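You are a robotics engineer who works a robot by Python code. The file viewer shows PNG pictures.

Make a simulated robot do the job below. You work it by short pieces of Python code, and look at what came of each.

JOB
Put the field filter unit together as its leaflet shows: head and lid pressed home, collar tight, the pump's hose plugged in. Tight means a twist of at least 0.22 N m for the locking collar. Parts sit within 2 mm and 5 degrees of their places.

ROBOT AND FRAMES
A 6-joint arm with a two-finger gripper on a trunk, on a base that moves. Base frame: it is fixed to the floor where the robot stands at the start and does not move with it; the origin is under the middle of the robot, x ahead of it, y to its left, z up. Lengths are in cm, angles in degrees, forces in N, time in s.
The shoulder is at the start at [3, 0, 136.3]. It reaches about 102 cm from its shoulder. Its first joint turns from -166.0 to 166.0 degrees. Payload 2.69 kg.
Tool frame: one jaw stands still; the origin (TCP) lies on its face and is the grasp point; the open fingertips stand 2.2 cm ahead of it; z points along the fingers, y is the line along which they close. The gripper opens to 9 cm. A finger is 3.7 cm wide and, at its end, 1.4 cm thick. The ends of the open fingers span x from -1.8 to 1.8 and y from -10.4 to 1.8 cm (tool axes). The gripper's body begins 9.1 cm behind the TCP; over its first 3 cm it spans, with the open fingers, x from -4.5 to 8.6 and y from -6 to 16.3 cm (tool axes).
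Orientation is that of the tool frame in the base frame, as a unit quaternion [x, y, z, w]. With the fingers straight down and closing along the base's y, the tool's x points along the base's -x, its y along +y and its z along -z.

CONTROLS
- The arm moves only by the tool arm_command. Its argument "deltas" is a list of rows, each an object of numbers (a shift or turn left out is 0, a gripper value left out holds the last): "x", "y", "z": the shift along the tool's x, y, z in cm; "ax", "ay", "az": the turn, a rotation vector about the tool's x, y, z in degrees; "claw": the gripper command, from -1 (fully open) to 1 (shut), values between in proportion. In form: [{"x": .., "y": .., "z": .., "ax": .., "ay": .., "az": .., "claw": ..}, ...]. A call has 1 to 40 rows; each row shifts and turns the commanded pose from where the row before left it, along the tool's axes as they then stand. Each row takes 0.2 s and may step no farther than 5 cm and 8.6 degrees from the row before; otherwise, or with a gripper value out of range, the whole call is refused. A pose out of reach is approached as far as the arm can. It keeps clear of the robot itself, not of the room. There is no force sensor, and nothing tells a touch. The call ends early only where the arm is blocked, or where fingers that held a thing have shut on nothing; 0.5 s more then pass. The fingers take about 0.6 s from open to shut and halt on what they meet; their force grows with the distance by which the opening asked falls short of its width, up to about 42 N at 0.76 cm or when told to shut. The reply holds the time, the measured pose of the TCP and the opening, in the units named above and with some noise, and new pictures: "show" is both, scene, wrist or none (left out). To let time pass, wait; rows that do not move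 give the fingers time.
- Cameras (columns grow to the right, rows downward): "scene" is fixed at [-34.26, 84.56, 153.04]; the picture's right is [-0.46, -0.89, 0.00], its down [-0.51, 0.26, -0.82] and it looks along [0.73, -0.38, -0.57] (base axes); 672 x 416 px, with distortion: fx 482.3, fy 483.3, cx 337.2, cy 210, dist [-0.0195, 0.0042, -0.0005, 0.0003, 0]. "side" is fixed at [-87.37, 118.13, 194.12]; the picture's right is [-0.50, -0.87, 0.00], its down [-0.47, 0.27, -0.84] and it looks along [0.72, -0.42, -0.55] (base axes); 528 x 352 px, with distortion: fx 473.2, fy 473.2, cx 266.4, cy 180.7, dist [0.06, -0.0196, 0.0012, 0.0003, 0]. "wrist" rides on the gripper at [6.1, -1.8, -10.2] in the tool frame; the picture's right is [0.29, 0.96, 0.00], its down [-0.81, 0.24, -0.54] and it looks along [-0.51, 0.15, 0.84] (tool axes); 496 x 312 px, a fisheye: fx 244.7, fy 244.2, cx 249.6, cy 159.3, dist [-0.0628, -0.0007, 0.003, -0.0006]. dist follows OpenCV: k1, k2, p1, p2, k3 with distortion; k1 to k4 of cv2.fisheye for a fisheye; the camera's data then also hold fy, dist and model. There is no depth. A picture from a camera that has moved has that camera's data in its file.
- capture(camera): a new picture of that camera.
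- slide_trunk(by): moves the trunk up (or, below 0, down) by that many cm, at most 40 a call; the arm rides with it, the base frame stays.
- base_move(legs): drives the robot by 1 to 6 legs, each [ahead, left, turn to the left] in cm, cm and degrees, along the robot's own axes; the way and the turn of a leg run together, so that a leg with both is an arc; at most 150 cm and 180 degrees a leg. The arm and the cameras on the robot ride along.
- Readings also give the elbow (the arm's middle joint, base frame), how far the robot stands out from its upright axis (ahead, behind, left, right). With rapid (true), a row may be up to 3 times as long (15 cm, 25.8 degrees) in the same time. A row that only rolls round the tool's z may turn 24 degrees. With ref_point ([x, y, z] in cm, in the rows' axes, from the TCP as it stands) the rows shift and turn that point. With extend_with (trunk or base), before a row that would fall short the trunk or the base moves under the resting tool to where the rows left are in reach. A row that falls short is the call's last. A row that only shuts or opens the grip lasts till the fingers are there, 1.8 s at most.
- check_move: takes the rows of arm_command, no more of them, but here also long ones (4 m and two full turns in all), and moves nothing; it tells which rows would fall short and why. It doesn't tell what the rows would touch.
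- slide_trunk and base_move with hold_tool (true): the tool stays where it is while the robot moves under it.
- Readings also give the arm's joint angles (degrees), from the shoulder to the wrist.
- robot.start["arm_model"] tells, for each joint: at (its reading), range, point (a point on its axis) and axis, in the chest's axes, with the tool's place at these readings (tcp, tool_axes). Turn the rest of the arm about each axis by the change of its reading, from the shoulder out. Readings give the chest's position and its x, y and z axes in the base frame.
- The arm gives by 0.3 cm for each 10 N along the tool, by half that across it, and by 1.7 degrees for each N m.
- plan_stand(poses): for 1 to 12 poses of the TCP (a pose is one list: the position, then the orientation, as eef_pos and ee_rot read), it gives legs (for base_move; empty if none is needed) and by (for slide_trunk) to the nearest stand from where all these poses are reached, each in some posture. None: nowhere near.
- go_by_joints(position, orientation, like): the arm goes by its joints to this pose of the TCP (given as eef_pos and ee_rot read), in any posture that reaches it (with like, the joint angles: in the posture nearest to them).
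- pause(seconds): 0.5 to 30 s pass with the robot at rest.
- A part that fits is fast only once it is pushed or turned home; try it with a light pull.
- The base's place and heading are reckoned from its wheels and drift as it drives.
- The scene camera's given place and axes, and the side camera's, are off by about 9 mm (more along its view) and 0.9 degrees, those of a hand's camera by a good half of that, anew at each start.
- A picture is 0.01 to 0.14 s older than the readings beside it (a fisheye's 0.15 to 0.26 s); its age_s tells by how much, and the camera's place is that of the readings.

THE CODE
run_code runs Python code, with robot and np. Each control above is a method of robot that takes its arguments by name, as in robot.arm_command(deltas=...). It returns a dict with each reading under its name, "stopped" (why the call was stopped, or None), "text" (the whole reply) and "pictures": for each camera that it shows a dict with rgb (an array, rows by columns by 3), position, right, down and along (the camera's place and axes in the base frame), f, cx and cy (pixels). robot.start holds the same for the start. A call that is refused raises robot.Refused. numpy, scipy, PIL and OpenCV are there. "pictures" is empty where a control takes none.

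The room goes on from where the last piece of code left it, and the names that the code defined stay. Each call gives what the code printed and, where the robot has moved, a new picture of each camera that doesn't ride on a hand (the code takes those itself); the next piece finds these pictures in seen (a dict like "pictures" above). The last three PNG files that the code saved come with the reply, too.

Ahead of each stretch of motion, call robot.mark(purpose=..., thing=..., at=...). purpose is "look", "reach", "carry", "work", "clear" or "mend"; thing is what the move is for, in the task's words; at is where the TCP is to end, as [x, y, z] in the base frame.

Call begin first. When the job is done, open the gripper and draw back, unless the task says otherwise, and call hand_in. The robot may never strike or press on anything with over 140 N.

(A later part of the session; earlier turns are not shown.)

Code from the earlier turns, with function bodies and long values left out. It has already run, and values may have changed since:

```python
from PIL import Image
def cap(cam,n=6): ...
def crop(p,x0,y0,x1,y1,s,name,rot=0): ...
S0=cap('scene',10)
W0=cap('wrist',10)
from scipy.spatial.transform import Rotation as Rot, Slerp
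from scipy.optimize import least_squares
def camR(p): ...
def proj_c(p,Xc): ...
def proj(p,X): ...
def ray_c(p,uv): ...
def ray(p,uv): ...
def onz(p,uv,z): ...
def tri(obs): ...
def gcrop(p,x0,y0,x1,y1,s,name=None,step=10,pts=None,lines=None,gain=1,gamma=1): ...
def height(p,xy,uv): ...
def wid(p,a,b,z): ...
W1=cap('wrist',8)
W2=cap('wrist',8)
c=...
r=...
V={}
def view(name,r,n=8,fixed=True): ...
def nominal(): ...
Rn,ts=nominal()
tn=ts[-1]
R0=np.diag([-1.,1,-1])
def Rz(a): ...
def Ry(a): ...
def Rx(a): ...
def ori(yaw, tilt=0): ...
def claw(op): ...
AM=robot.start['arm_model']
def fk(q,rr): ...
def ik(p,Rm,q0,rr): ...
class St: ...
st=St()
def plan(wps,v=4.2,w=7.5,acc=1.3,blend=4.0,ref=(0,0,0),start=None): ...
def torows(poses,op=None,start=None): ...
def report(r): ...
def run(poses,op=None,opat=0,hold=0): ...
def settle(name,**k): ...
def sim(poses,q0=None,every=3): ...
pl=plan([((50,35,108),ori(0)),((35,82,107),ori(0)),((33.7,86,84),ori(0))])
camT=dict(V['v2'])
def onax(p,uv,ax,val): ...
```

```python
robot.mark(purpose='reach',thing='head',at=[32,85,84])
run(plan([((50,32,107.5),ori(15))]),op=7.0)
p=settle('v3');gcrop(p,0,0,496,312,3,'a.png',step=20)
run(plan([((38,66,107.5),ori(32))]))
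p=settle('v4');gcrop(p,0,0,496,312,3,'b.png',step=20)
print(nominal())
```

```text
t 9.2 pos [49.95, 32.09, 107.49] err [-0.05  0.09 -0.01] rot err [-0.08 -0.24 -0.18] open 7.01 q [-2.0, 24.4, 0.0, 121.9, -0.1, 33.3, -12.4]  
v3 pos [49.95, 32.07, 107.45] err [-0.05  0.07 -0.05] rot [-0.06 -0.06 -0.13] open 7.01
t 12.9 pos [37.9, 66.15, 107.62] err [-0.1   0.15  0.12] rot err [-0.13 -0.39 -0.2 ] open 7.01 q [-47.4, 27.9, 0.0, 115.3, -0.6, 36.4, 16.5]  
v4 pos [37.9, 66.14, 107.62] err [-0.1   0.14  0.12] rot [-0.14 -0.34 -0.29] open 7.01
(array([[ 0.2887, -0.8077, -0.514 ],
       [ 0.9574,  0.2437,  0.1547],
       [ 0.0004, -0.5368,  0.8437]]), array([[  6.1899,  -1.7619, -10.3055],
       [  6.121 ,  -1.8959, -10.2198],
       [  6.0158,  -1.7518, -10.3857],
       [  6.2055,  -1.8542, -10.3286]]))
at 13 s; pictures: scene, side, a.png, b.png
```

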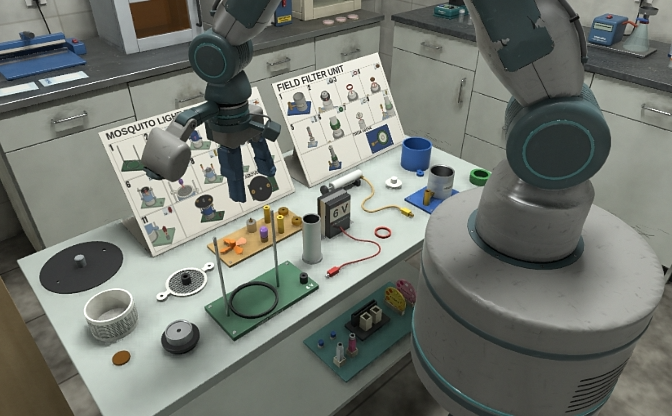

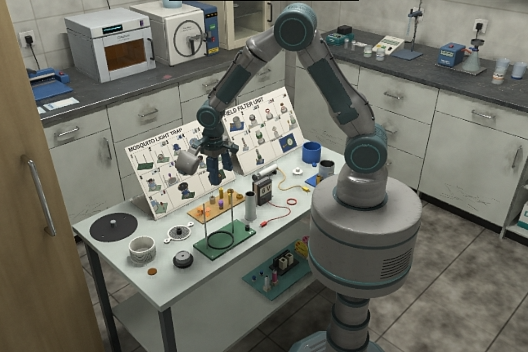

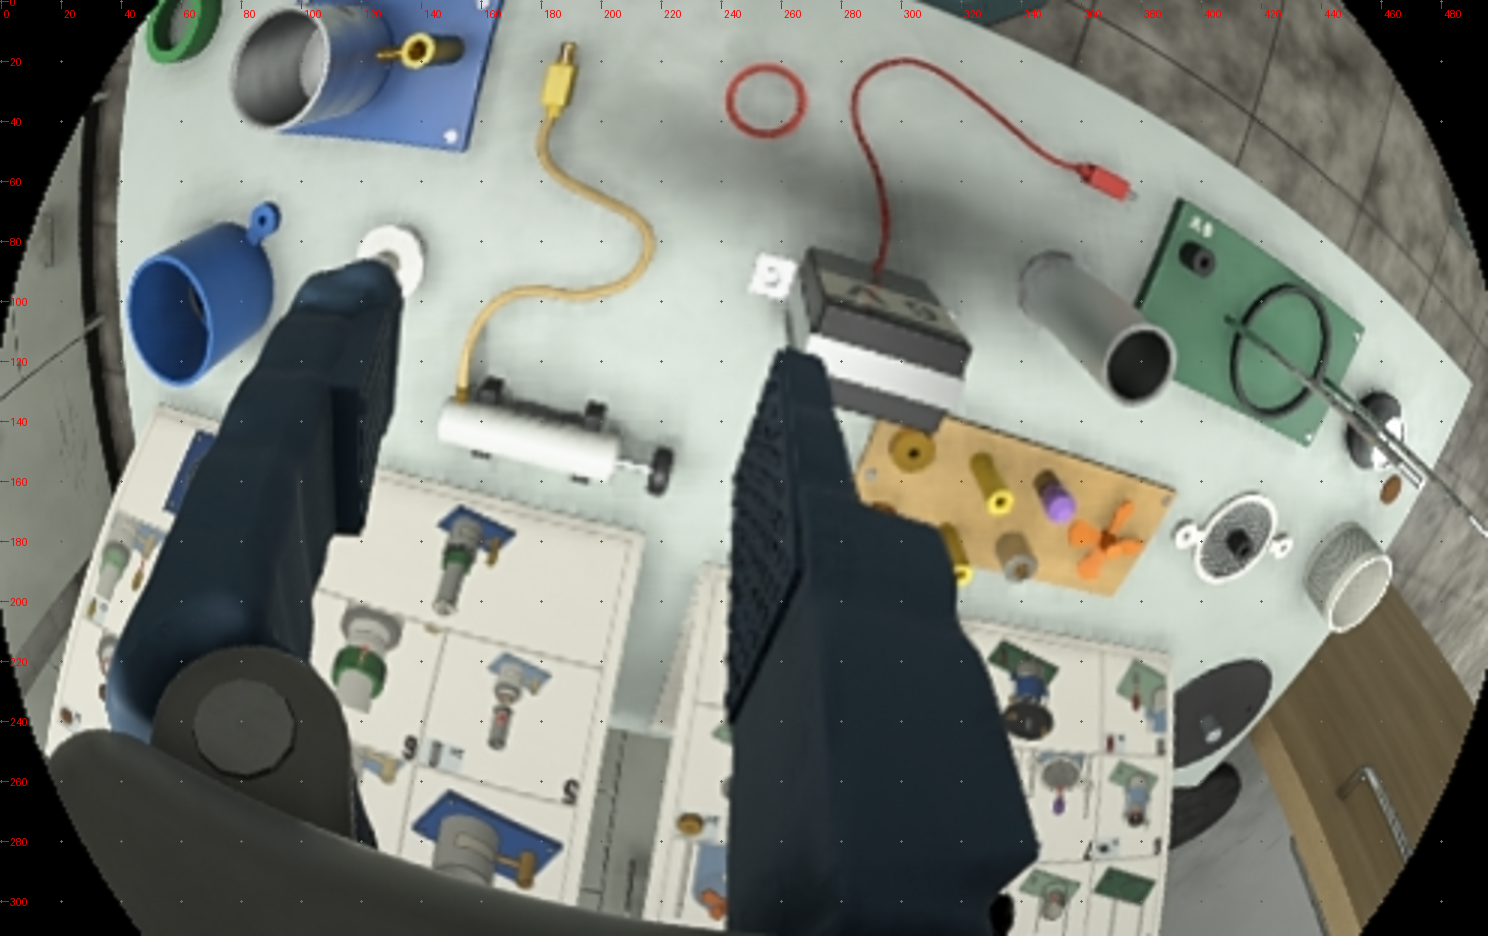

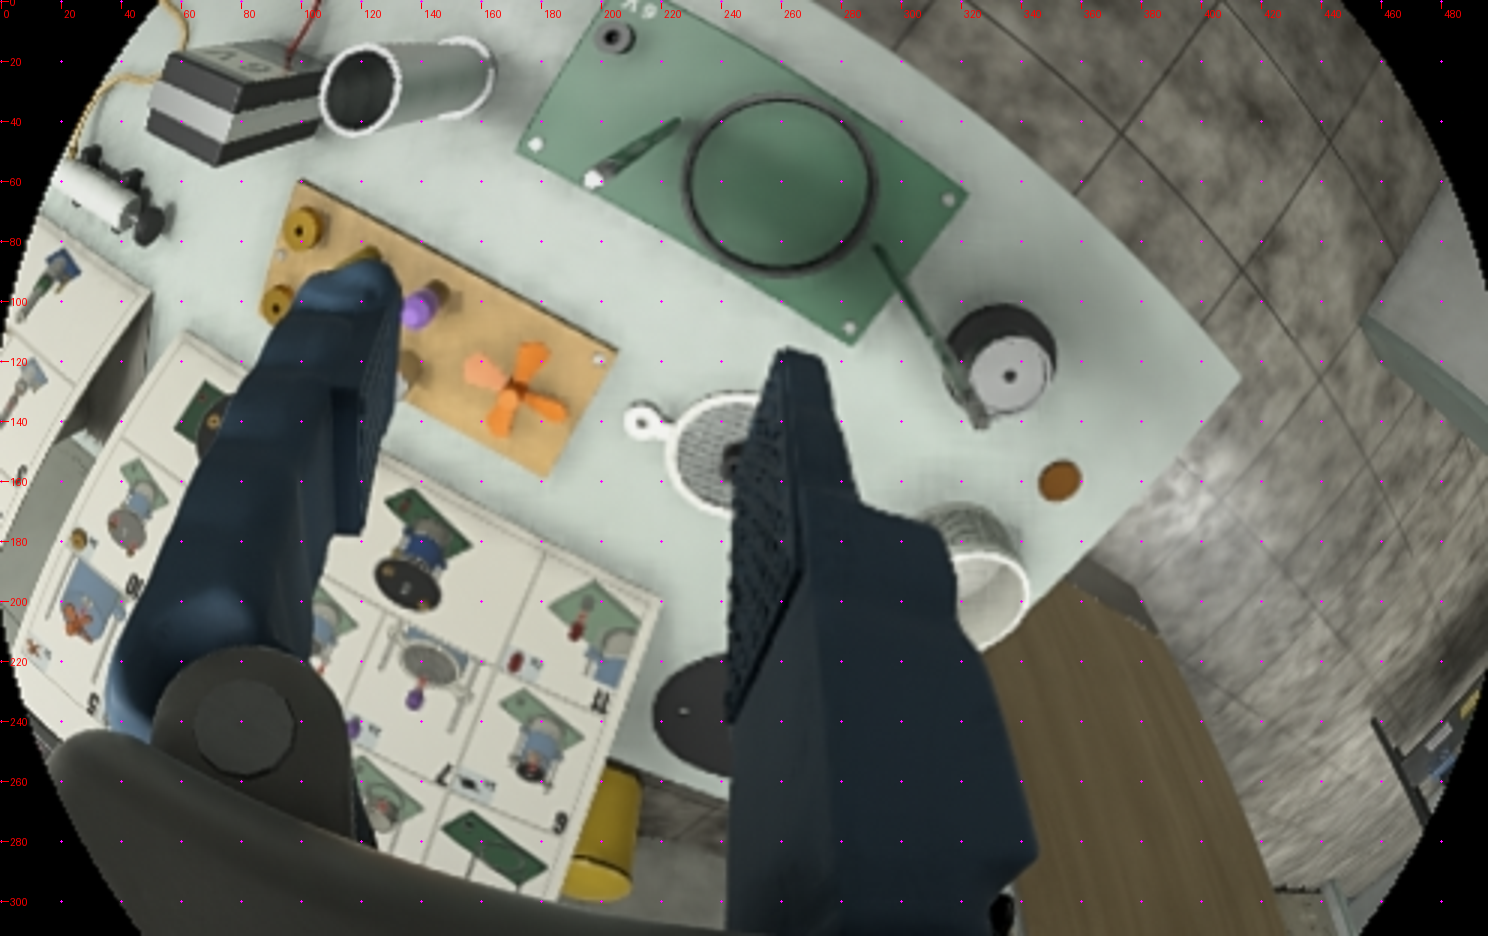

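```python
from scipy import ndimage as ndi
V['S']=S0
def blob(p,uv,rad,sign):
    g=p['f32'].mean(2);u,v=uv
    for it in range(6):
        o=np.arange(-rad-1.5,rad+1.51,.25);X,Y=np.meshgrid(o,o);a=ndi.map_coordinates(g,[Y+v,X+u],order=1,mode='nearest')*sign
        rr=np.hypot(X,Y);bg=np.percentile(a[(rr>rad)&(rr<rad+1)],60);pk=a[rr<=rad].max()
        w=np.clip(a-(bg+.35*(pk-bg)),0,None)*(rr<=rad)
        if w.sum()==0:break
        u+=(w*X).sum()/w.sum();v+=(w*Y).sum()/w.sum()
    return np.array([u,v])
OB=[]  # name, view, uv, sigma
def add(name,sign,**kw):
    for vw,(u,v,rad) in kw.items():
        uv=blob(V[vw],(u,v),rad,sign) if rad else np.array([u,v],float)
        if np.linalg.norm(uv-(u,v))>1.5: print('moved',name,vw,uv,(u,v));uv=np.array([u,v],float);rad=0
        OB[:]=[o for o in OB if not(o[0]==name and o[1]==vw)];OB.append((name,vw,uv,.25 if rad else .5))
add('bLF',1,v2=(320,58,3.5),v3=(150,45,3.5),S=(408.5,197.7,2))
add('bLN',1,v2=(323.5,7.5,3.5),S=(431,209.8,2))
add('ear',-1,v2=(227.5,96,0),v3=(87,73,2),S=(419.7,172.1,1.3))
add('nut1',-1,v2=(443,143,1.5),v3=(304,150.5,2.5),v4=(99,76.5,2.5),S=(296.3,218.8,1.8))
add('nut2',-1,v2=(434,165,1.5),v4=(91.5,102,2),S=(282.8,209.2,1.8))
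add('sp1',-1,v2=(463.5,150.7,1.3),v3=(333,167,2),S=(279.7,216.7,1.3))
add('gA',1,v4=(178,47.7,3.5),S=(286.7,262.8,1.5))
add('gB',1,v4=(315.7,66,3),v3=(452,112,1.5),S=(234,332,2.5))
add('gC',1,v4=(283,109,3),v3=(436,145,1.5),S=(209.5,306,2.5))
add('headhole',-1,v4=(336.3,125,3.5),S=(178.3,329.8,3.5))
add('disc',-1,v4=(353,160,9),v3=(463,163,5),S=(120.7,357.4,11))
add('ge1',-1,v4=(213.3,140.5,2.5),v3=(395.5,178.5,1.5),S=(208.8,265.3,2))
add('ge2',-1,v3=(427.3,182,1.3),S=(161,295.3,2.2))
add('ring',-1,v2=(408.5,45,0),v3=(255,33,0),S=(382.5,232,0))
add('tubetop',-1,v3=(379.7,121.5,0),v4=(120,29.5,0),S=(310.8,218.3,0))
add('sock',-1,v3=(400,87.5,2),v4=(203.5,12,3),S=(303.3,275,1.6))
add('t1',1,v3=(290,157.7,0),v4=(93,85,0),v2=(431.5,150.7,0))
add('t2',1,v4=(199.5,119,0),v3=(387.5,166,0),S=(230,262.3,0))
add('batscr',1,v2=(412.5,98.3,0),v3=(257,91.5,0))
add('flask',1,v2=(268.5,27.2,0),v3=(92.5,22,0),S=(441.4,170.3,0))
add('port',1,v2=(322,24.8,0),v3=(138.5,16.3,0),S=(427,190.5,0))
add('rod1',1,v4=(326,140.5,0),S=(214.3,238,0))
add('rod2',1,v4=(197.5,59.3,0),S=(272,210.7,0),v3=(473,161,0))
add('lidhole',1,v4=(227.7,236.5,0),S=(103.8,249.3,0))
def toolpose(p):
    Rm=camR(p)@Rn.T; a=p['position']-Rm@tn
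    R2=Rot.from_quat(p['r']['ee_rot']).as_matrix()
    return (a+np.array(p['r']['eef_pos']))/2,Rot.from_matrix([Rm,R2]).mean().as_matrix()
def nominal():
    L=[(robot.start,W0)]+[(v['r'],v) for v in V.values() if 'r' in v]
    Rn=Rot.from_matrix([Rot.from_quat(rr['ee_rot']).as_matrix().T@camR(p) for rr,p in L]).mean().as_matrix()
    return Rn,np.array([(camR(p)@Rn.T).T@(p['position']-rr['eef_pos']) for rr,p in L])
Rn,ts=nominal();tn=ts.mean(0)
def setcam(p,pos,Rm):
    q=dict(p);q.update(position=pos,right=Rm[:,0],down=Rm[:,1],along=Rm[:,2]);return q
rv=lambda a:Rot.from_rotvec(np.radians(a)).as_matrix()
CAL={'he':np.zeros(6),'S':np.zeros(6)};LM={}
def cam(n,C=None):
    C=C or CAL;p=V[n]
    if n=='S': d=C['S'];return setcam(p,p['position']+d[:3],camR(p)@rv(d[3:]))
    t,Rm=tool(n,C);h=C['he']
    return setcam(p,t+Rm@(tn+h[:3]),Rm@Rn@rv(h[3:]))
def tool(n,C=None):
    C=C or CAL;p=V[n]
    if 'tp' not in p:p['tp']=toolpose(p)
    t,Rm=p['tp'];d=C.get(n,np.zeros(6));return t+d[:3],rv(d[3:])@Rm
CE=[];CI={}   # circle edge points (name,view,pts) ; circles name->(axis name,z,r)
AX={}
def circ_res(c,pts,ctr,r):
    v=ray(c,pts);t=(ctr[2]-c['position'][2])/v[:,2];X=c['position']+v*t[:,None];d=X[:,:2]-ctr[:2];a=np.arctan2(d[:,1],d[:,0])
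    f=lambda a:proj(c,np.c_[ctr[0]+r*np.cos(a),ctr[1]+r*np.sin(a),np.full(len(a),ctr[2])])
    q=f(a);T=f(a+.01)-q;T/=np.linalg.norm(T,axis=1)[:,None];e=pts-q
    return e[:,0]*T[:,1]-e[:,1]*T[:,0]
EXTRA=[]
def BA(verbose=True,sp=.05,sr=.1):
    names=[n for n in dict.fromkeys(o[0] for o in OB) if sum(o[0]==n for o in OB)>1]
    vs=[n for n in V if n!='S' and (any(o[1]==n for o in OB) or any(o[1]==n for o in CE))]
    for n in names:
        if n not in LM: LM[n]=tri([(cam(o[1]),o[2]) for o in OB if o[0]==n])[0]
    cs=list(dict.fromkeys(o[0] for o in CE));axs=list(dict.fromkeys(CI[c][0] for c in cs))
    ks=['he','S']+vs
    x0=np.concatenate([CAL.get(k,np.zeros(6)) for k in ks]+[LM[n] for n in names]+[AX[a] for a in axs]+[CI[c][1:] for c in cs])
    def un(x):
        C={k:x[6*i:6*i+6] for i,k in enumerate(ks)};o=6*len(ks)
        L={n:x[o+3*i:o+3*i+3] for i,n in enumerate(names)};o+=3*len(names)
        A={n:x[o+2*i:o+2*i+2] for i,n in enumerate(axs)};o+=2*len(axs)
        K={n:(CI[n][0],x[o+2*i],x[o+2*i+1]) for i,n in enumerate(cs)}
        return C,L,A,K
    byv={v:[o for o in OB if o[1]==v and o[0] in names] for v in ['S']+vs}
    def f(x,show=False):
        C,L,A,K=un(x);res=[C['he']/[.3,.3,.3,.35,.35,.35],C['S']/[1,1,.7,.7,.7,.7]]+[C[v]/[sp,sp,sp,sr,sr,sr] for v in vs]
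        for v,os_ in byv.items():
            c=cam(v,C)
            if os_:
                e=proj(c,np.array([L[o[0]] for o in os_]))-np.array([o[2] for o in os_])
                if show: print(v,'rms %.2f'%np.sqrt((e**2).mean()),[(o[0],np.round(k,1).tolist()) for o,k in zip(os_,e) if np.linalg.norm(k)>.8],np.round(C[v],2))
                e=(e/np.array([o[3] for o in os_])[:,None]).ravel();res.append(e/(1+(e/2.5)**2)**.25)
            for n,vv,pts in CE:
                if vv==v:
                    a,z,r_=K[n];e=circ_res(c,pts,np.r_[A[a],z],r_)
                    if show: print('   ',n,len(pts),'mean %.2f rms %.2f'%(e.mean(),np.sqrt((e**2).mean())))
                    e=e/(1+(e/.5)**2)**.25;res.append(e/.2*np.sqrt(5/len(e)))
        for g in EXTRA: res.append(g(C,L,A,K))
        return np.concatenate(res)
    s=least_squares(f,x0,max_nfev=15);C,L,A,K=un(s.x);CAL.update(C);LM.update(L);AX.update(A);CI.update(K)
    sd=np.sqrt(np.diag(np.linalg.pinv(s.jac.T@s.jac)));Cs,Ls,As,Ks=un(sd)
    if verbose: f(s.x,True)
    print('he',np.round(C['he'],2),'+-',np.round(Cs['he'],2))
    for c in cs: print(c,np.round(A[K[c][0]],2),'z %.2f r %.3f'%K[c][1:],'+-',np.round(As[K[c][0]],2),'%.2f %.3f'%Ks[c][1:])
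    return Ls
Ls=BA()
for n in LM:print(n,np.round(LM[n],2),np.round(Ls[n],2))
```

```text
moved bLF S [406.9184 195.1589] (408.5, 197.7)
moved gB v3 [454.8363 112.6779] (452, 112)
S rms 0.18 [] [ 0.03 -0.45 -0.15 -0.29  0.   -0.21]
v2 rms 0.16 [] [ 0.02  0.   -0.   -0.04 -0.03  0.01]
v3 rms 0.14 [] [-0.03 -0.01  0.    0.01  0.03  0.01]
v4 rms 0.13 [] [ 0.01  0.01  0.    0.02 -0.   -0.03]
he [ 0.01  0.05 -0.03 -0.17 -0.15 -0.02] +- [0.29 0.26 0.28 0.26 0.14 0.14]
bLF [54.97 16.19 79.99] [0.35 0.29 0.33]
bLN [47.38 14.14 79.87] [0.32 0.27 0.33]
ear [64.92  5.29 79.86] [0.39 0.31 0.36]
nut1 [57.86 48.18 81.36] [0.37 0.33 0.32]
nut2 [63.29 49.69 81.44] [0.39 0.34 0.32]
sp1 [56.52 53.03 84.44] [0.37 0.33 0.32]
gA [44.43 56.44 80.49] [0.35 0.31 0.34]
gB [30.41 73.08 80.53] [0.33 0.32 0.33]
gC [39.18 75.48 80.57] [0.36 0.34 0.33]
headhole [33.56 82.59 82.71] [0.35 0.35 0.33]
disc [34.74 93.52 79.42] [0.38 0.39 0.35]
ge1 [52.16 72.27 80.06] [0.39 0.36 0.34]
ge2 [47.16 83.73 80.12] [0.4  0.38 0.35]
ring [45.57 30.23 79.28] [0.33 0.29 0.34]
tubetop [44.92 49.88 90.34] [0.33 0.3  0.31]
sock [37.42 55.33 82.08] [0.32 0.3  0.31]
t1 [61.04 47.51 80.03] [0.39 0.34 0.34]
t2 [51.09 67.68 79.87] [0.39 0.35 0.35]
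batscr [53.82 35.79 79.12] [0.36 0.32 0.38]
flask [53.31  7.26 86.85] [0.33 0.28 0.34]
port [50.53 13.56 83.96] [0.33 0.28 0.33]
rod1 [ 35.07  72.79 100.08] [0.32 0.31 0.31]
rod2 [ 38.32  60.77 100.14] [0.31 0.29 0.3 ]
lidhole [69.23 93.04 79.82] [0.55 0.46 0.45]
at 13 s; pictures: none, as the robot has not moved
```

```python
Rh=ori(35);ph=np.r_[LM['headhole'][:2],0]+Rh@np.array([0,3.3,0])
run(plan([(ph+[0.3,-1,106.5],Rh),(ph+[0,0,96],Rh)],blend=3))
p=settle('v5');gcrop(p,0,0,496,312,3,'a.png',step=20)
run(plan([(ph+[0,0,87],Rh)]))
p=settle('v6');gcrop(p,0,0,496,312,3,'b.png',step=20)
gcrop(p['S'],100,220,240,370,8,'c.png',gamma=.7)
```

```text
t 16.0 pos [31.35, 85.34, 95.99] err [-0.32  0.05 -0.01] rot err [-0.26 -0.32 -0.09] open 7.01 q [-64.2, 51.8, 0.0, 90.2, -0.7, 37.9, 30.3]  
v5 pos [31.38, 85.36, 95.96] err [-0.29  0.07 -0.04] rot [-0.39 -0.19 -0.14] open 7.01
t 18.0 pos [31.52, 85.15, 86.99] err [-0.15 -0.14 -0.01] rot err [-0.4  -0.25 -0.09] open 7.01 q [-64.0, 61.8, 0.0, 86.7, -0.8, 31.5, 30.2]  
v6 pos [31.48, 85.11, 86.94] err [-0.19 -0.18 -0.06] rot [-0.28 -0.3  -0.09] open 7.01
at 18 s; pictures: scene, side, a.png, b.png, c.png
```

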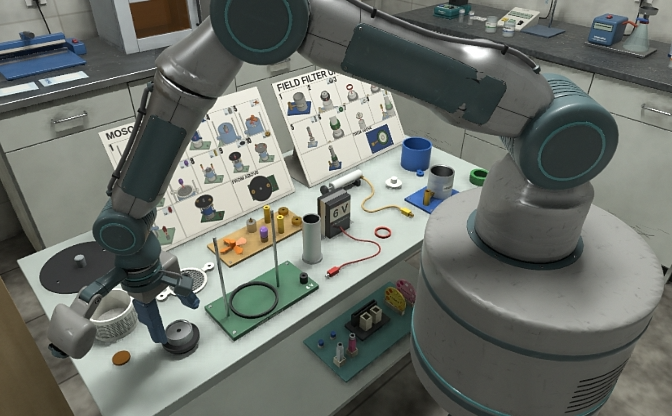

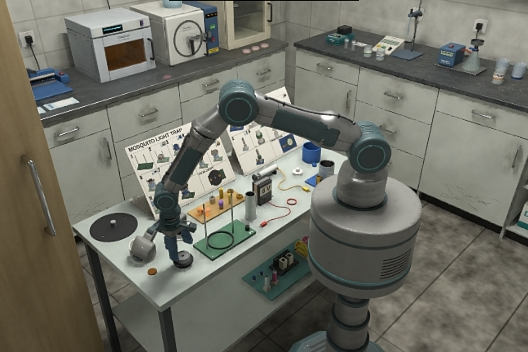

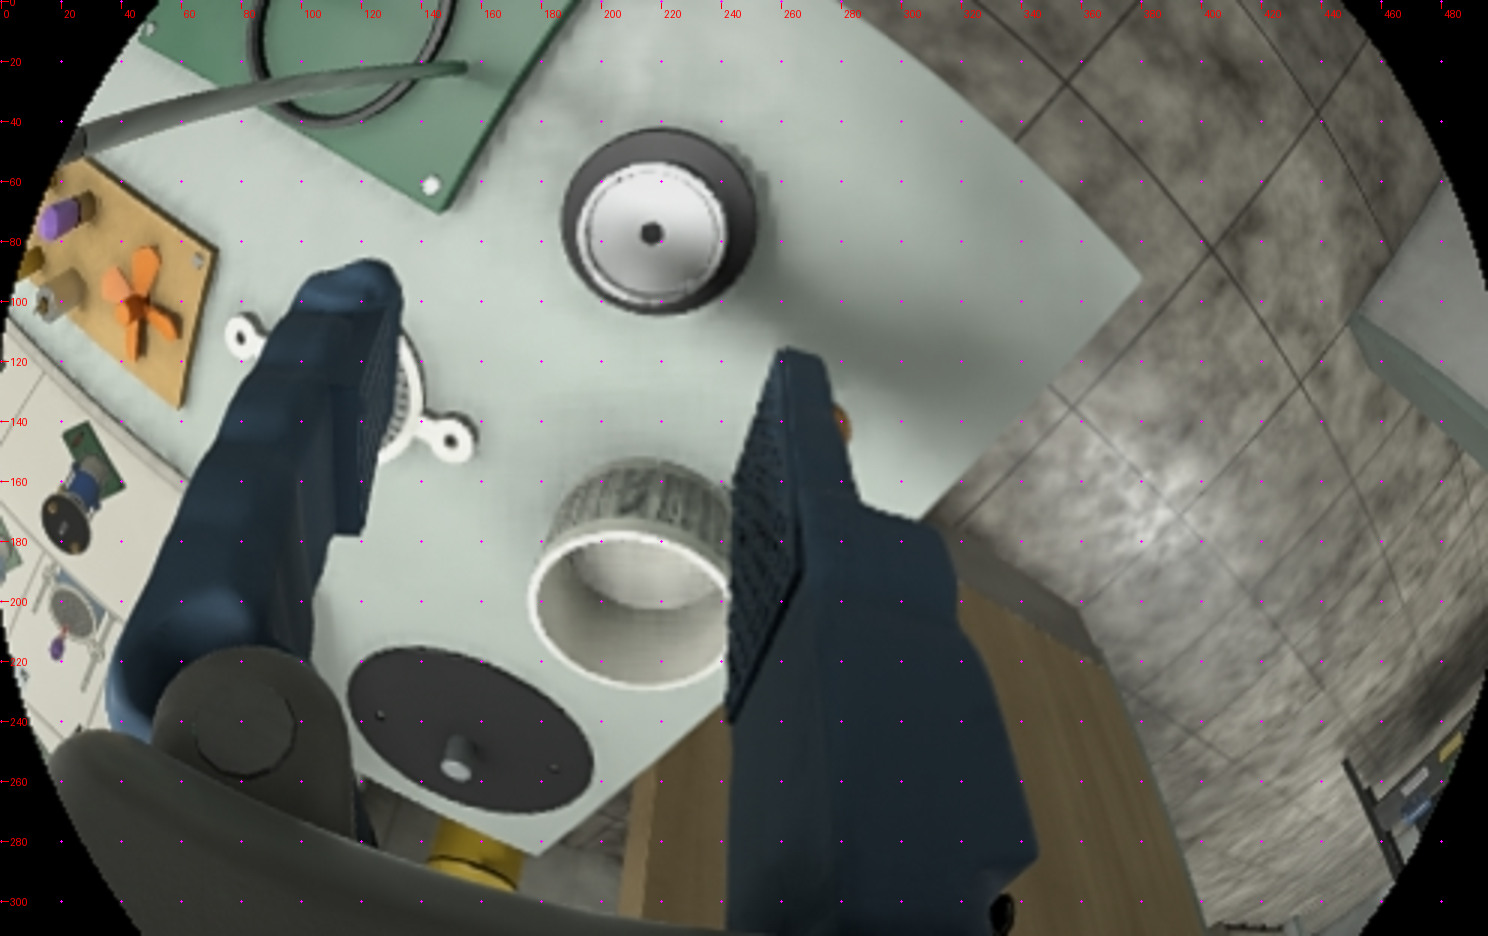

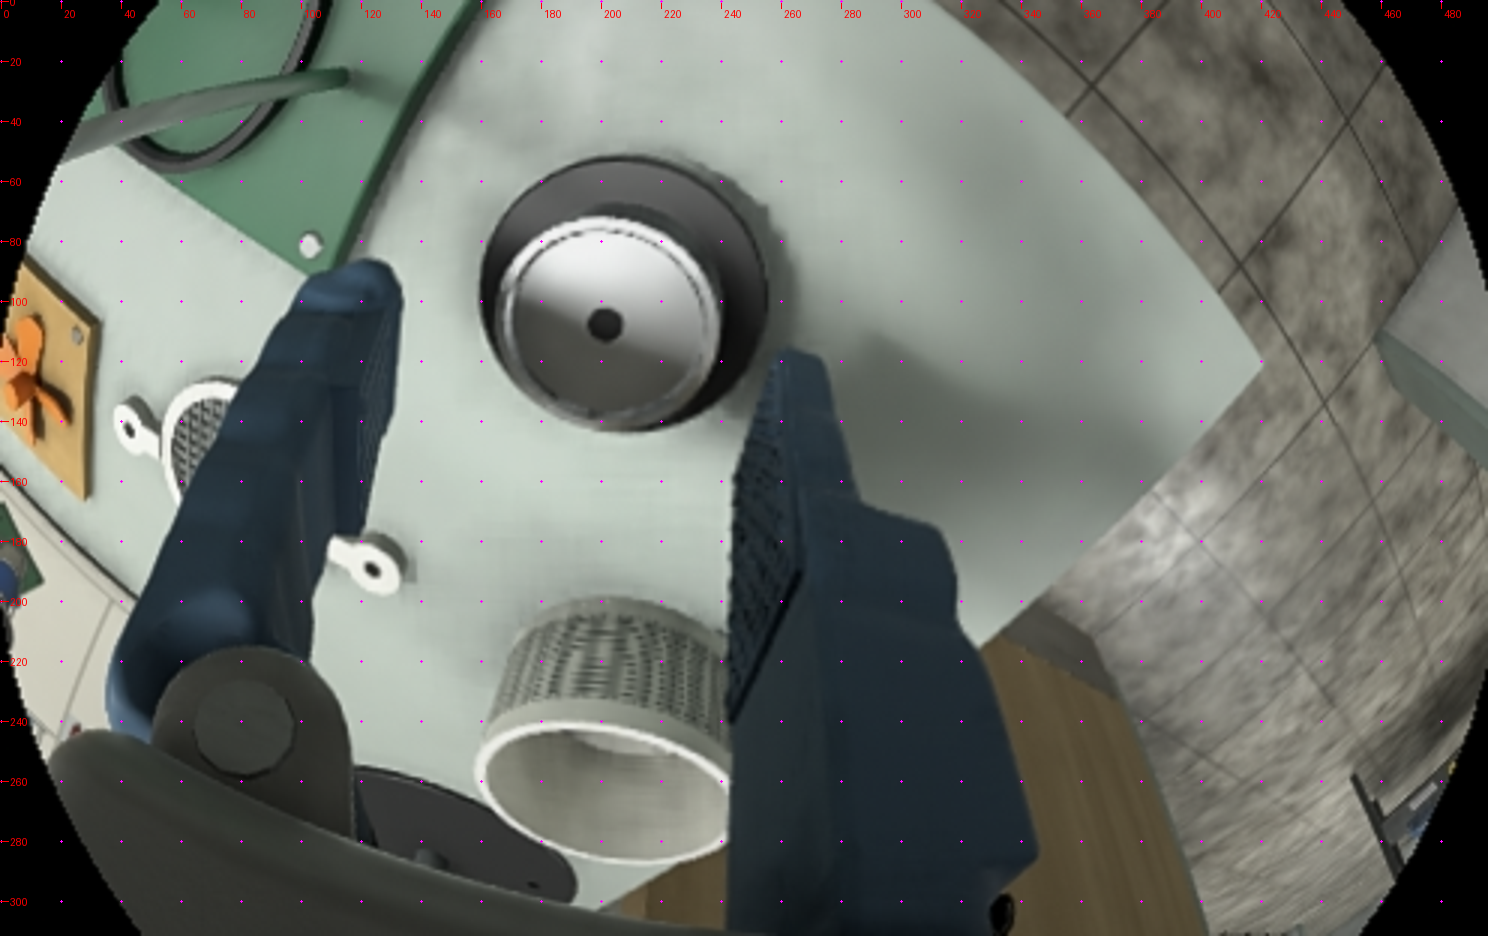

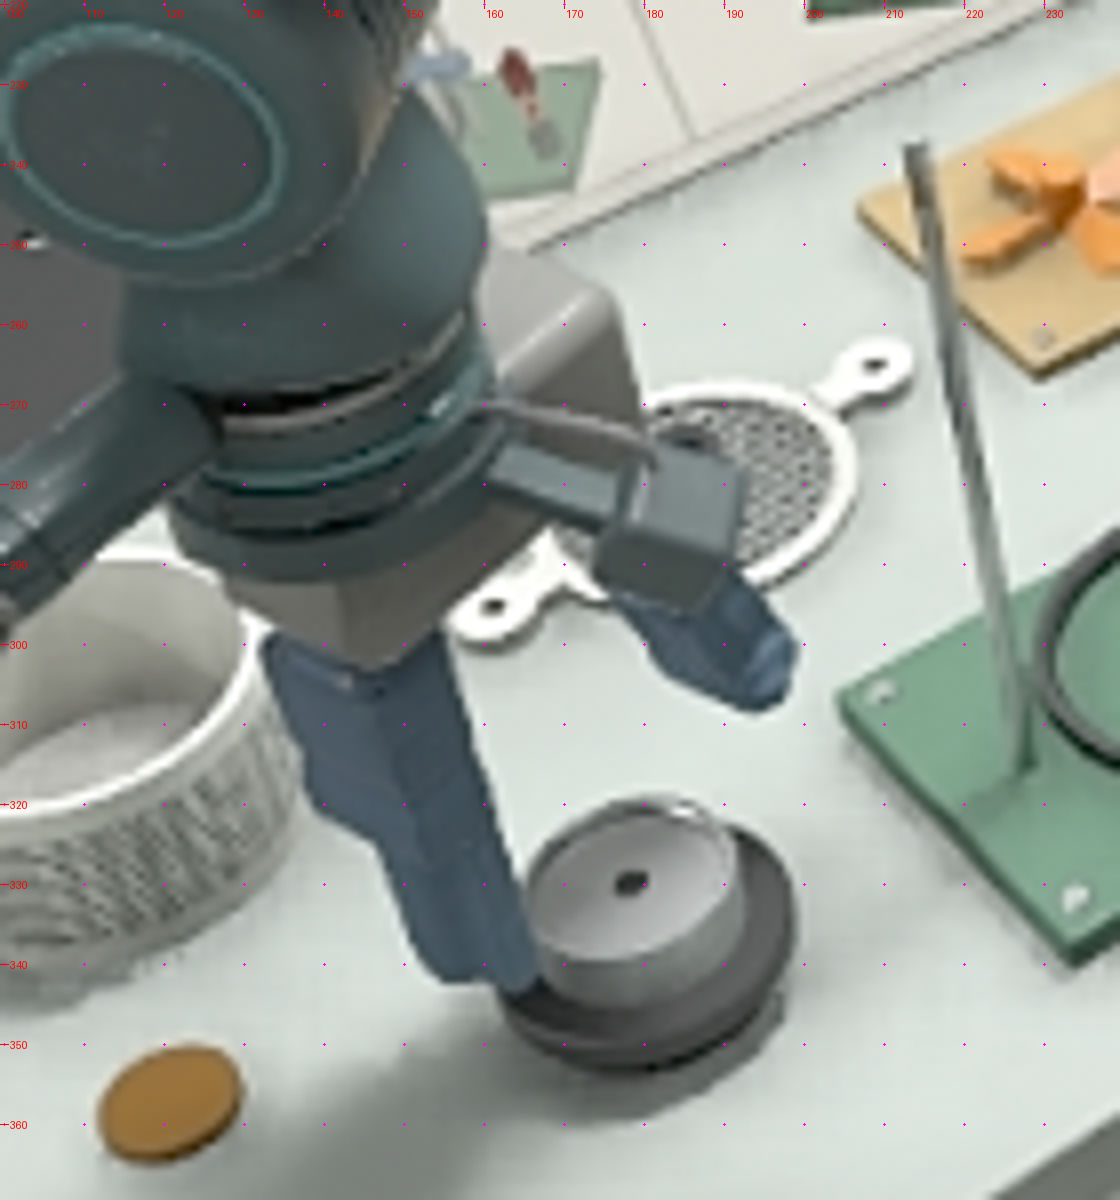

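```python
add('gC',1,v5=(143.3,61,4.5),v6=(103,81,6))
add('gA',1,v5=(49.7,9.3,2.5))
add('headhole',-1,v5=(217,77.5,6),v6=(201.5,107.8,0))
add('ge1',-1,v5=(80,112.5,3),v6=(43,142.7,3))
add('ge2',-1,v5=(150,146.7,3.5),v6=(124,189.3,4))
add('t2',1,v5=(65.7,86.3,0),v6=(25.3,111,0))
add('lidhole',1,v5=(126.3,238,0))
Ls=BA()
def fingerlines(w=1.85):
    return [np.array([[w,0,-6],[w,0,2.2],[-w,0,2.2],[-w,0,-6]]),np.array([[w,0,2.2],[w,1.4,2.2],[-w,1.4,2.2],[-w,0,2.2]])]
def dens(L,n=8): return np.concatenate([np.linspace(L[i],L[i+1],n) for i in range(len(L)-1)])
def scam(n):
    c=cam('S');c=dict(c);c['rgb']=V[n]['S']['rgb'];c['f32']=V[n]['S']['f32'];return c
def montage(ims,name,cols=2):
    w=max(i.width for i in ims);h=max(i.height for i in ims);M=Image.new('RGB',(w*cols,h*((len(ims)+cols-1)//cols)))
    for k,i in enumerate(ims):M.paste(i,(w*(k%cols),h*(k//cols)))
    M.save(name)
ims=[]
for n in ['v2','v3','v4','v5','v6']:
    c=scam(n);t,Rm=tool(n);u,v=proj(c,t+Rm@[0,-3,0])[0].astype(int)
    ims.append(gcrop(c,u-32,v-28,u+32,v+28,9,lines=[proj(c,t+dens(L)@Rm.T) for L in fingerlines()],gamma=.6))
montage(ims,'a.png',3)
c=cam('v6');t,Rm=tool('v6')
gcrop(c,220,100,330,250,8,'b.png',lines=[proj(c,t+dens(L)@Rm.T) for L in fingerlines()],gamma=.5)
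for n in ['headhole','disc','ring','batscr']:print(n,LM[n],Ls[n])
```

```text
S rms 0.20 [] [ 0.17 -0.5  -0.09 -0.43  0.08 -0.47]
v2 rms 0.17 [] [ 0.02  0.01 -0.01 -0.07 -0.05  0.02]
v3 rms 0.15 [] [-0.03 -0.01  0.01 -0.    0.02  0.01]
v4 rms 0.13 [] [-0.03 -0.   -0.    0.03  0.04 -0.03]
v5 rms 0.05 [] [-0.02 -0.01  0.01 -0.02 -0.    0.02]
v6 rms 0.15 [] [ 0.05  0.02 -0.01  0.02  0.03 -0.01]
he [ 0.06  0.14 -0.02  0.2  -0.   -0.09] +- [0.26 0.26 0.28 0.18 0.1  0.12]
headhole [33.1751 82.4511 82.7012] [0.2774 0.2837 0.2979]
disc [34.3062 93.3258 79.413 ] [0.2975 0.3032 0.3045]
ring [45.2666 30.2259 79.3546] [0.2746 0.2753 0.319 ]
batscr [53.4803 35.7932 79.1488] [0.2954 0.3103 0.3685]
at 18 s; pictures: a.png, b.png
```

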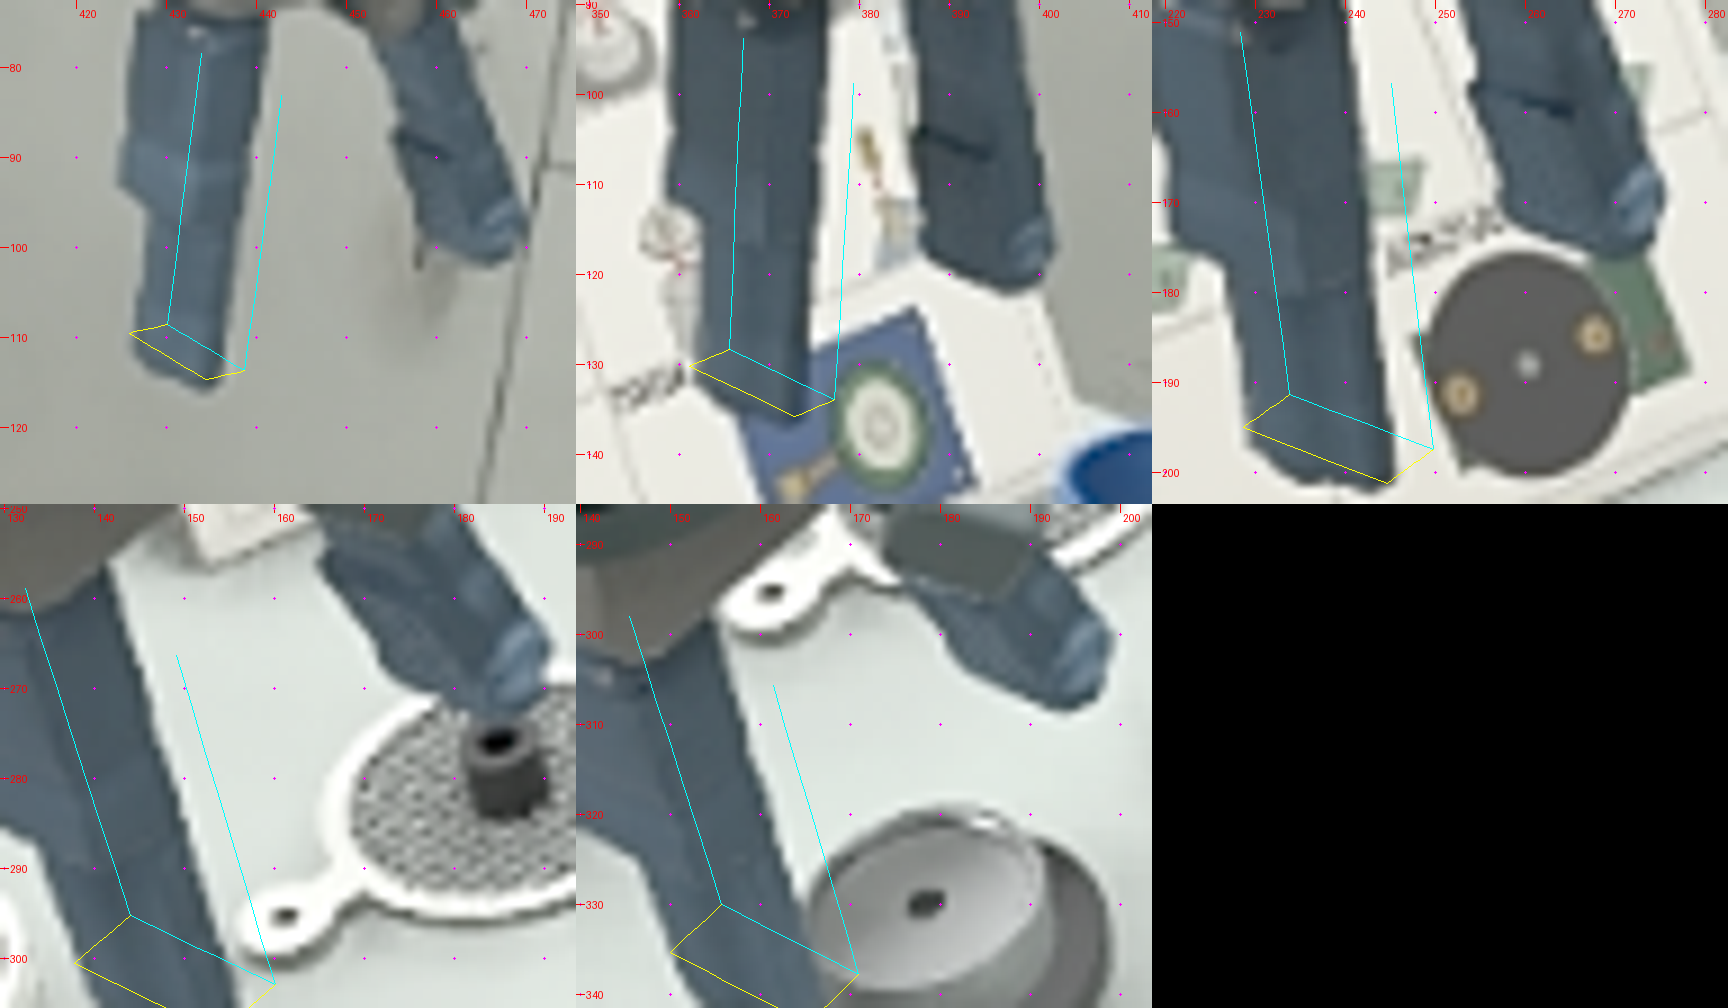

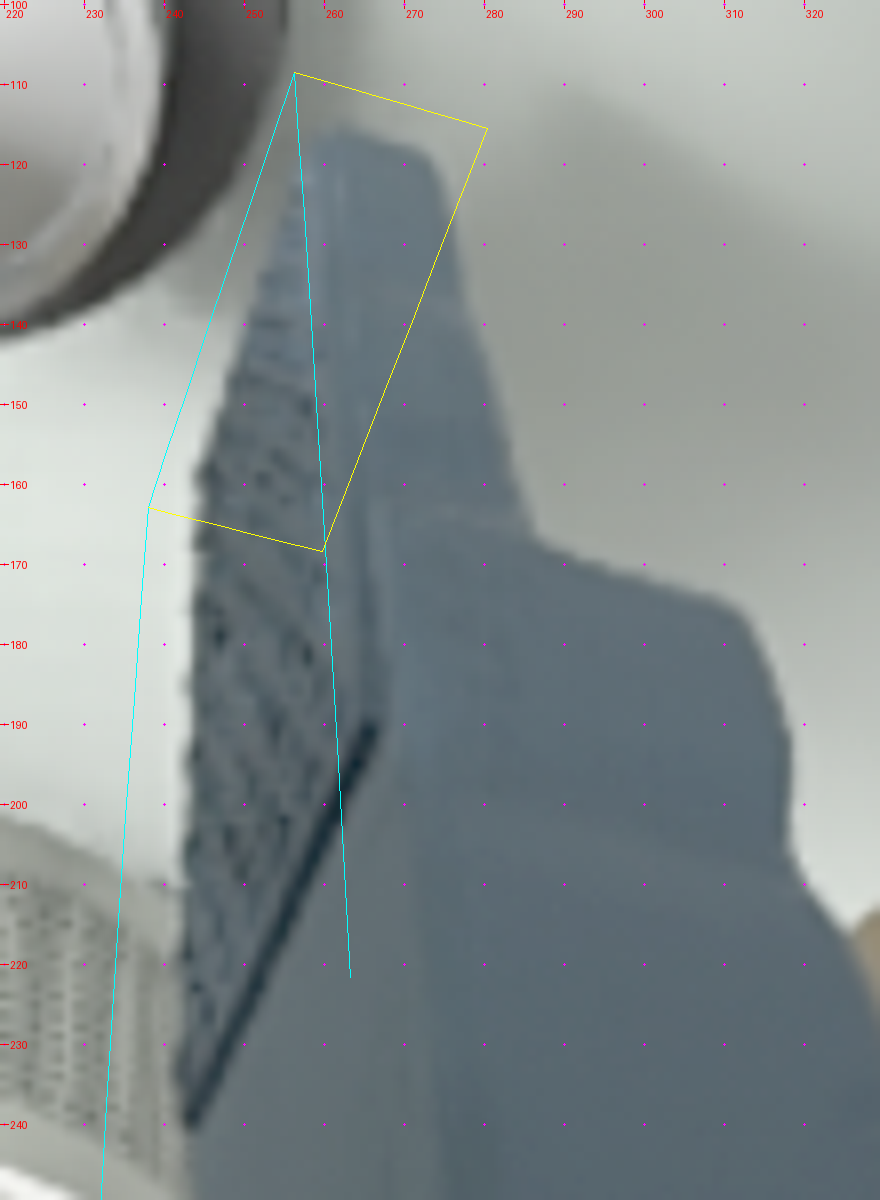

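```python
def edge_along(p,pts,nrm,rng=3,sign=0,ch=None,minstr=4):
    """subpixel edge along normals; sign: +1 brighter along nrm"""
    img=p['f32'];g=img.mean(2) if ch is None else img@np.array(ch,float)
    o=np.arange(-rng-1,rng+1.01,.1);out=[];ok=[]
    for q,n in zip(pts,nrm):
        a=ndi.map_coordinates(g,[q[1]+o*n[1],q[0]+o*n[0]],order=1,mode='nearest');d=ndi.gaussian_filter1d(a,5,order=1)*10
        d=d*sign if sign else abs(d);k=10+d[10:-10].argmax()
        good=d[k]>minstr and 10<k<len(o)-11 and 1<q[0]<g.shape[1]-2 and 1<q[1]<g.shape[0]-2
        w=np.clip(d[k-10:k+11]-.5*d[k],0,None);s=(w*o[k-10:k+11]).sum()/max(w.sum(),1e-9)
        out.append(q+s*n);ok.append(good)
    return np.array(out),np.array(ok)
FE={}
for n in ['v2','v3','v4','v5','v6']:
    c=scam(n);t,Rm=tool(n);zs=np.linspace(-3,1.2 if n!='v6' else -.5,10);q=proj(c,t+np.c_[np.full(10,1.3),np.full(10,.45),zs]@Rm.T)
    e,ok=edge_along(c,q,np.tile([1.,0],(10,1)),3,1);FE[n]=e[ok];print(n,np.round((e-q)[ok,0],1))
p=V['v6'];ys=np.arange(166,232,3.);padL,ok=edge_along(V['v6'],np.c_[np.full(len(ys),243.),ys],np.tile([-1.,0],(len(ys),1)),3,1);padL=padL[ok]
q=np.linspace([256.5,122],[245,155],12);padT,ok=edge_along(V['v5'],q,np.tile([-.95,-.3],(12,1)),3,1);padT=padT[ok]
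def line_res(c,a,b,pts):
    n=np.cross(a-c['position'],b-c['position']);n/=np.linalg.norm(n);return ray(c,pts)@n*c['f']
def tcam(C=None):
    h=(C or CAL)['he'];return setcam(V['v6'],tn+h[:3],Rn@rv(h[3:]))
def fres(x,C=None):
    xc,y0,zt,w,zb=x;c=tcam(C);res=[]
    res.append(line_res(c,np.array([xc-w,y0,2]),np.array([xc-w,y0,-3]),padL)*.5)
    res.append(line_res(c,np.array([1,y0,zt]),np.array([-1,y0,zt]),padT)*.5)
    res.append((proj(c,np.array([[xc+w,y0,zt],[xc-w,y0,zt],[xc+w,y0,zb],[xc-w,y0,zb]]))-[(258.5,115.5),(244,158),(264.8,190),(241.5,239)]).ravel())
    for n,e in FE.items():
        t,Rm=tool(n,C);res.append(line_res(cam('S',C),t+Rm@[xc+w,y0,2],t+Rm@[xc+w,y0,-3],e)*.5)
    return np.concatenate(res)
s=least_squares(fres,[0,0,2.2,1.4,-3.8],loss='soft_l1',f_scale=.3);print(s.x,np.round(s.fun,1),np.sqrt(np.diag(np.linalg.inv(s.jac.T@s.jac)))*.3)
```

```text
v2 [0.3 0.4 0.2 0.2 0.2 0.2 0.3 0.3 0.3 0.1]
v3 [ 0.7  0.5  0.3  0.4  0.1  0.1  0.  -0.   0.   0.2]
v4 [ 0.4  0.2 -0.3 -0.1 -0.3 -0.4 -0.2 -0.1 -0.3 -0.3]
v5 [ 0.4  0.2  0.4  0.   0.1  0.1  0.   0.  -0.2  0.1]
v6 [ 0.2  0.2  0.1 -0.1 -0.2 -0.  -0.2  0.   0.1 -0.2]
[-0.2787  0.3575  2.8685  1.4868 -3.7918] [ 0.2  0.1  0.   0.1  0.  -0.   0.1 -0.  -0.2  0.   0.3 -0.2  0.1  0.2
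  0.2 -0.   0.   0.1  0.3 -0.3 -0.3 -0.2  0.2 -0.1  0.1  0.1  0.2 -0.2
  0.   0.1  0.1 -0.2 -0.   0.   0.1  0.5  0.2 -0.4 -0.4 -0.7 -0.1  1.4
  0.1  0.2  0.1  0.1  0.1  0.1  0.1  0.1  0.1  0.   0.3  0.3  0.1  0.2
  0.   0.1  0.  -0.   0.   0.1  0.2  0.1 -0.1 -0.1 -0.1 -0.2 -0.1 -0.1
 -0.2 -0.1  0.1  0.   0.1 -0.1 -0.  -0.  -0.1 -0.1 -0.1 -0.   0.  -0.
 -0.  -0.1 -0.1 -0.1 -0.2 -0.1 -0.  -0.2] [0.0301 0.012  0.0892 0.0258 0.064 ]
at 18 s; pictures: none, as the robot has not moved
```

```python
def fl2(xc,y0,zt,w,th=.9):
    return [np.array([[xc+w,y0,-4],[xc+w,y0,zt],[xc-w,y0,zt],[xc-w,y0,-4]]),np.array([[xc+w,y0,zt],[xc+w,y0+th,zt],[xc-w,y0+th,zt],[xc-w,y0,zt]])]
ims=[]
for n in ['v2','v3','v4','v5','v6']:
    c=scam(n);t,Rm=tool(n);u,v=proj(c,t+Rm@[0,0,1])[0].astype(int)
    ims.append(gcrop(c,u-20,v-18,u+16,v+16,15,lines=[proj(c,t+dens(L)@Rm.T) for L in fl2(*s.x[:4])],gamma=.8,gain=1.8))
c=tcam();ims.append(gcrop(c,230,105,300,175,7,lines=[proj(c,dens(L)) for L in fl2(*s.x[:4])],gamma=.8,gain=2.5))
montage(ims,'a.png',3)
```

```text
at 18 s; pictures: a.png
```

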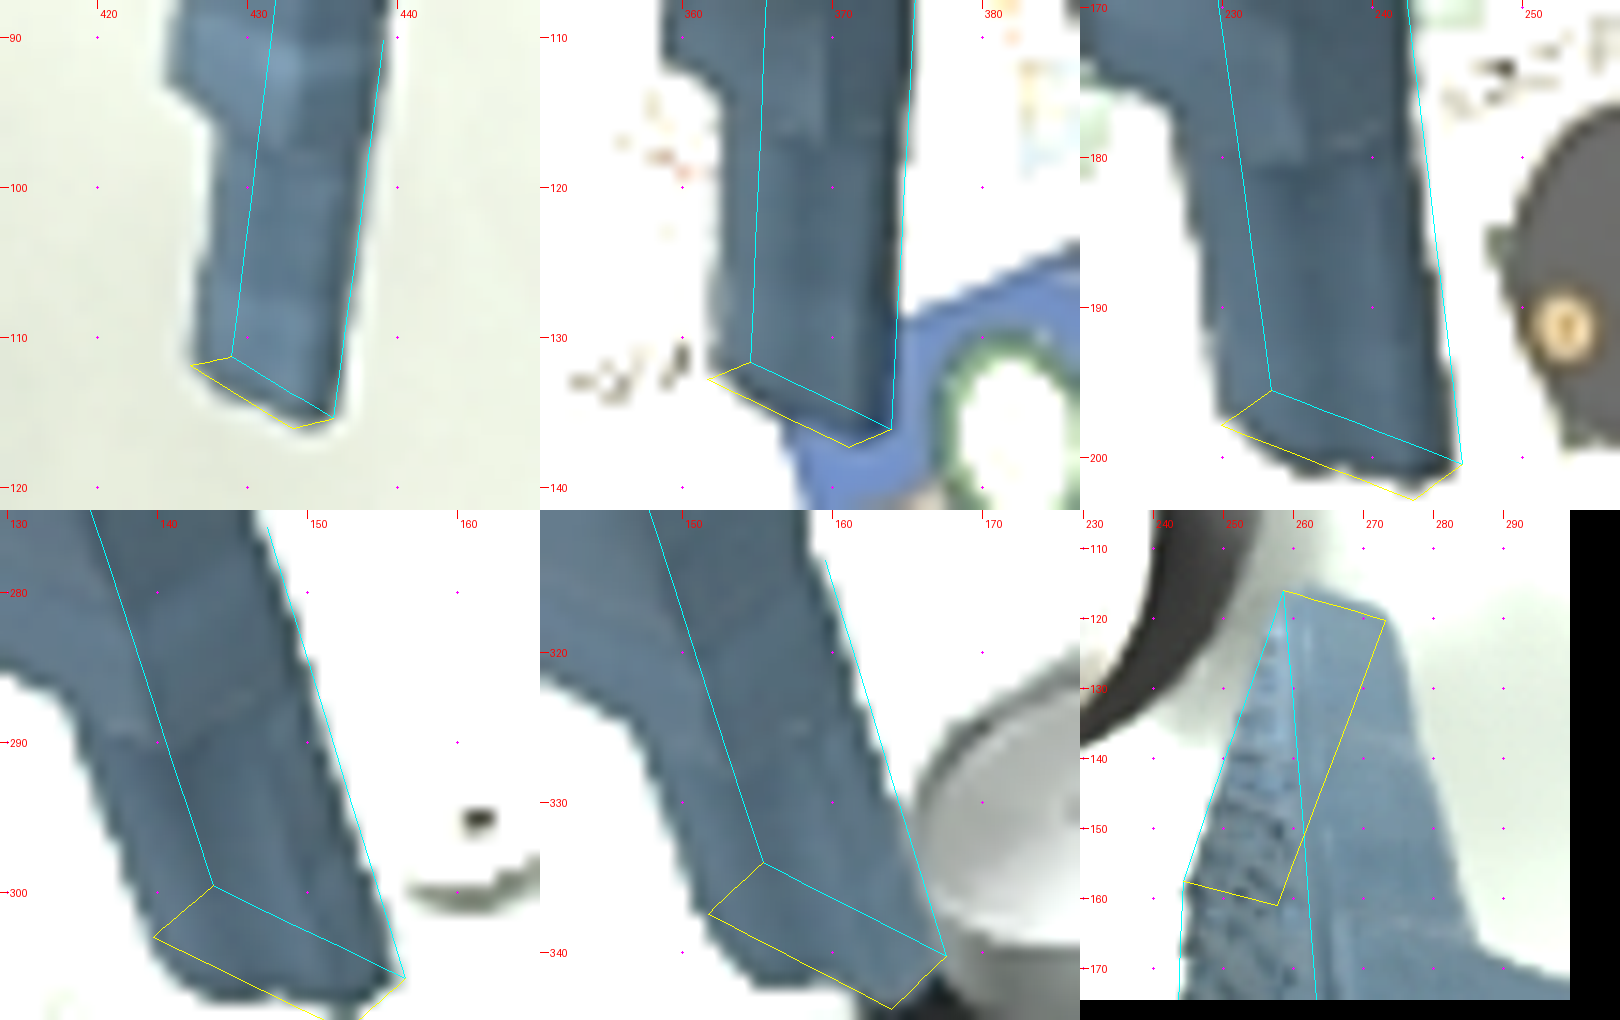

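```python
BK={'v6':(155,342.2),'v5':(143.5,307.3),'v4':(235,201.3),'v2':(428.7,114.3),'v3':(366,135.3)}
def fres2(x):
    res=[fres(x[:5])]
    for n,uv in BK.items():
        t,Rm=tool(n);res.append((proj(cam('S'),t+Rm@[x[5],x[6],x[2]])[0]-uv)*[.4,.8])
    res.append([(x[6]-x[1]-1.35)/.1*.3])
    return np.concatenate(res)
s2=least_squares(fres2,np.r_[s.x,-.6,1.7],loss='soft_l1',f_scale=.3);print(s2.x,np.round(s2.fun[-11:],1),np.sqrt(np.diag(np.linalg.inv(s2.jac.T@s2.jac)))*.3)
HE0=CAL['he'][:3]-(s2.x[:3]-[0,0,2.2]);HES=np.array([.1,.04,.12]);print(HE0)
# keep the pad-tip direction fixed as seen from the camera
c=tcam();TIPC=camR(c).T@(s2.x[:3]-c['position'])
def gtip(C,L,A,K):
    c=tcam(C);return (c['position']+camR(c)@TIPC-[0,0,2.2])/HES
EXTRA[:]=[gtip]
Ls=BA(False)
for n in ['headhole','disc','ring','batscr','flask']:print(n,LM[n],Ls[n])
def circ(ctr,r,n=72,a0=0,a1=360):
    a=np.radians(np.linspace(a0,a1,n+1));return np.c_[ctr[0]+r*np.cos(a),ctr[1]+r*np.sin(a),np.full(n+1,ctr[2])]
def showc(c,circs,size=560,pad=8,**k):
    Ls=[proj(c,circ(x,r)) for x,r in circs];a=np.concatenate(Ls);lo=np.maximum(a.min(0)-pad,0).astype(int);hi=(a.max(0)+pad).astype(int)
    return gcrop(c,lo[0],lo[1],hi[0],hi[1],size/max(hi-lo),lines=Ls,**k)
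h=LM['headhole'];cs=[(h,.4),(h+[0,0,.15],2.5),(h+[0,0,-1.6],3.55),(h+[0,0,-2.2],3.55),(h+[0,0,-1.6],2.5)]
montage([showc(cam(n),cs,size=750,gamma=.6) for n in ['S','v4','v5','v6']],'a.png')
```

```text
[-0.2703  0.3538  2.836   1.4799 -3.7968 -0.3099  1.6778] [ 0.4 -0.1  0.2  0.2 -0.2 -0.  -0.2 -0.2 -0.4  0.1 -0.1] [0.0259 0.0105 0.0707 0.0242 0.0594 0.1216 0.0647]
[ 0.3258 -0.2164 -0.6564]
he [ 0.3  -0.19 -0.56  0.21 -0.09  0.01] +- [0.1  0.04 0.11 0.17 0.09 0.08]
headhole [33.1688 82.0229 83.2647] [0.1003 0.081  0.1473]
disc [34.3248 92.8762 79.9819] [0.116  0.1066 0.1542]
ring [45.1204 29.8416 79.9637] [0.133  0.0887 0.1782]
batscr [53.33   35.3731 79.7644] [0.1448 0.1295 0.2527]
flask [52.8683  6.9799 87.5191] [0.1289 0.077  0.1917]
at 18 s; pictures: a.png
```

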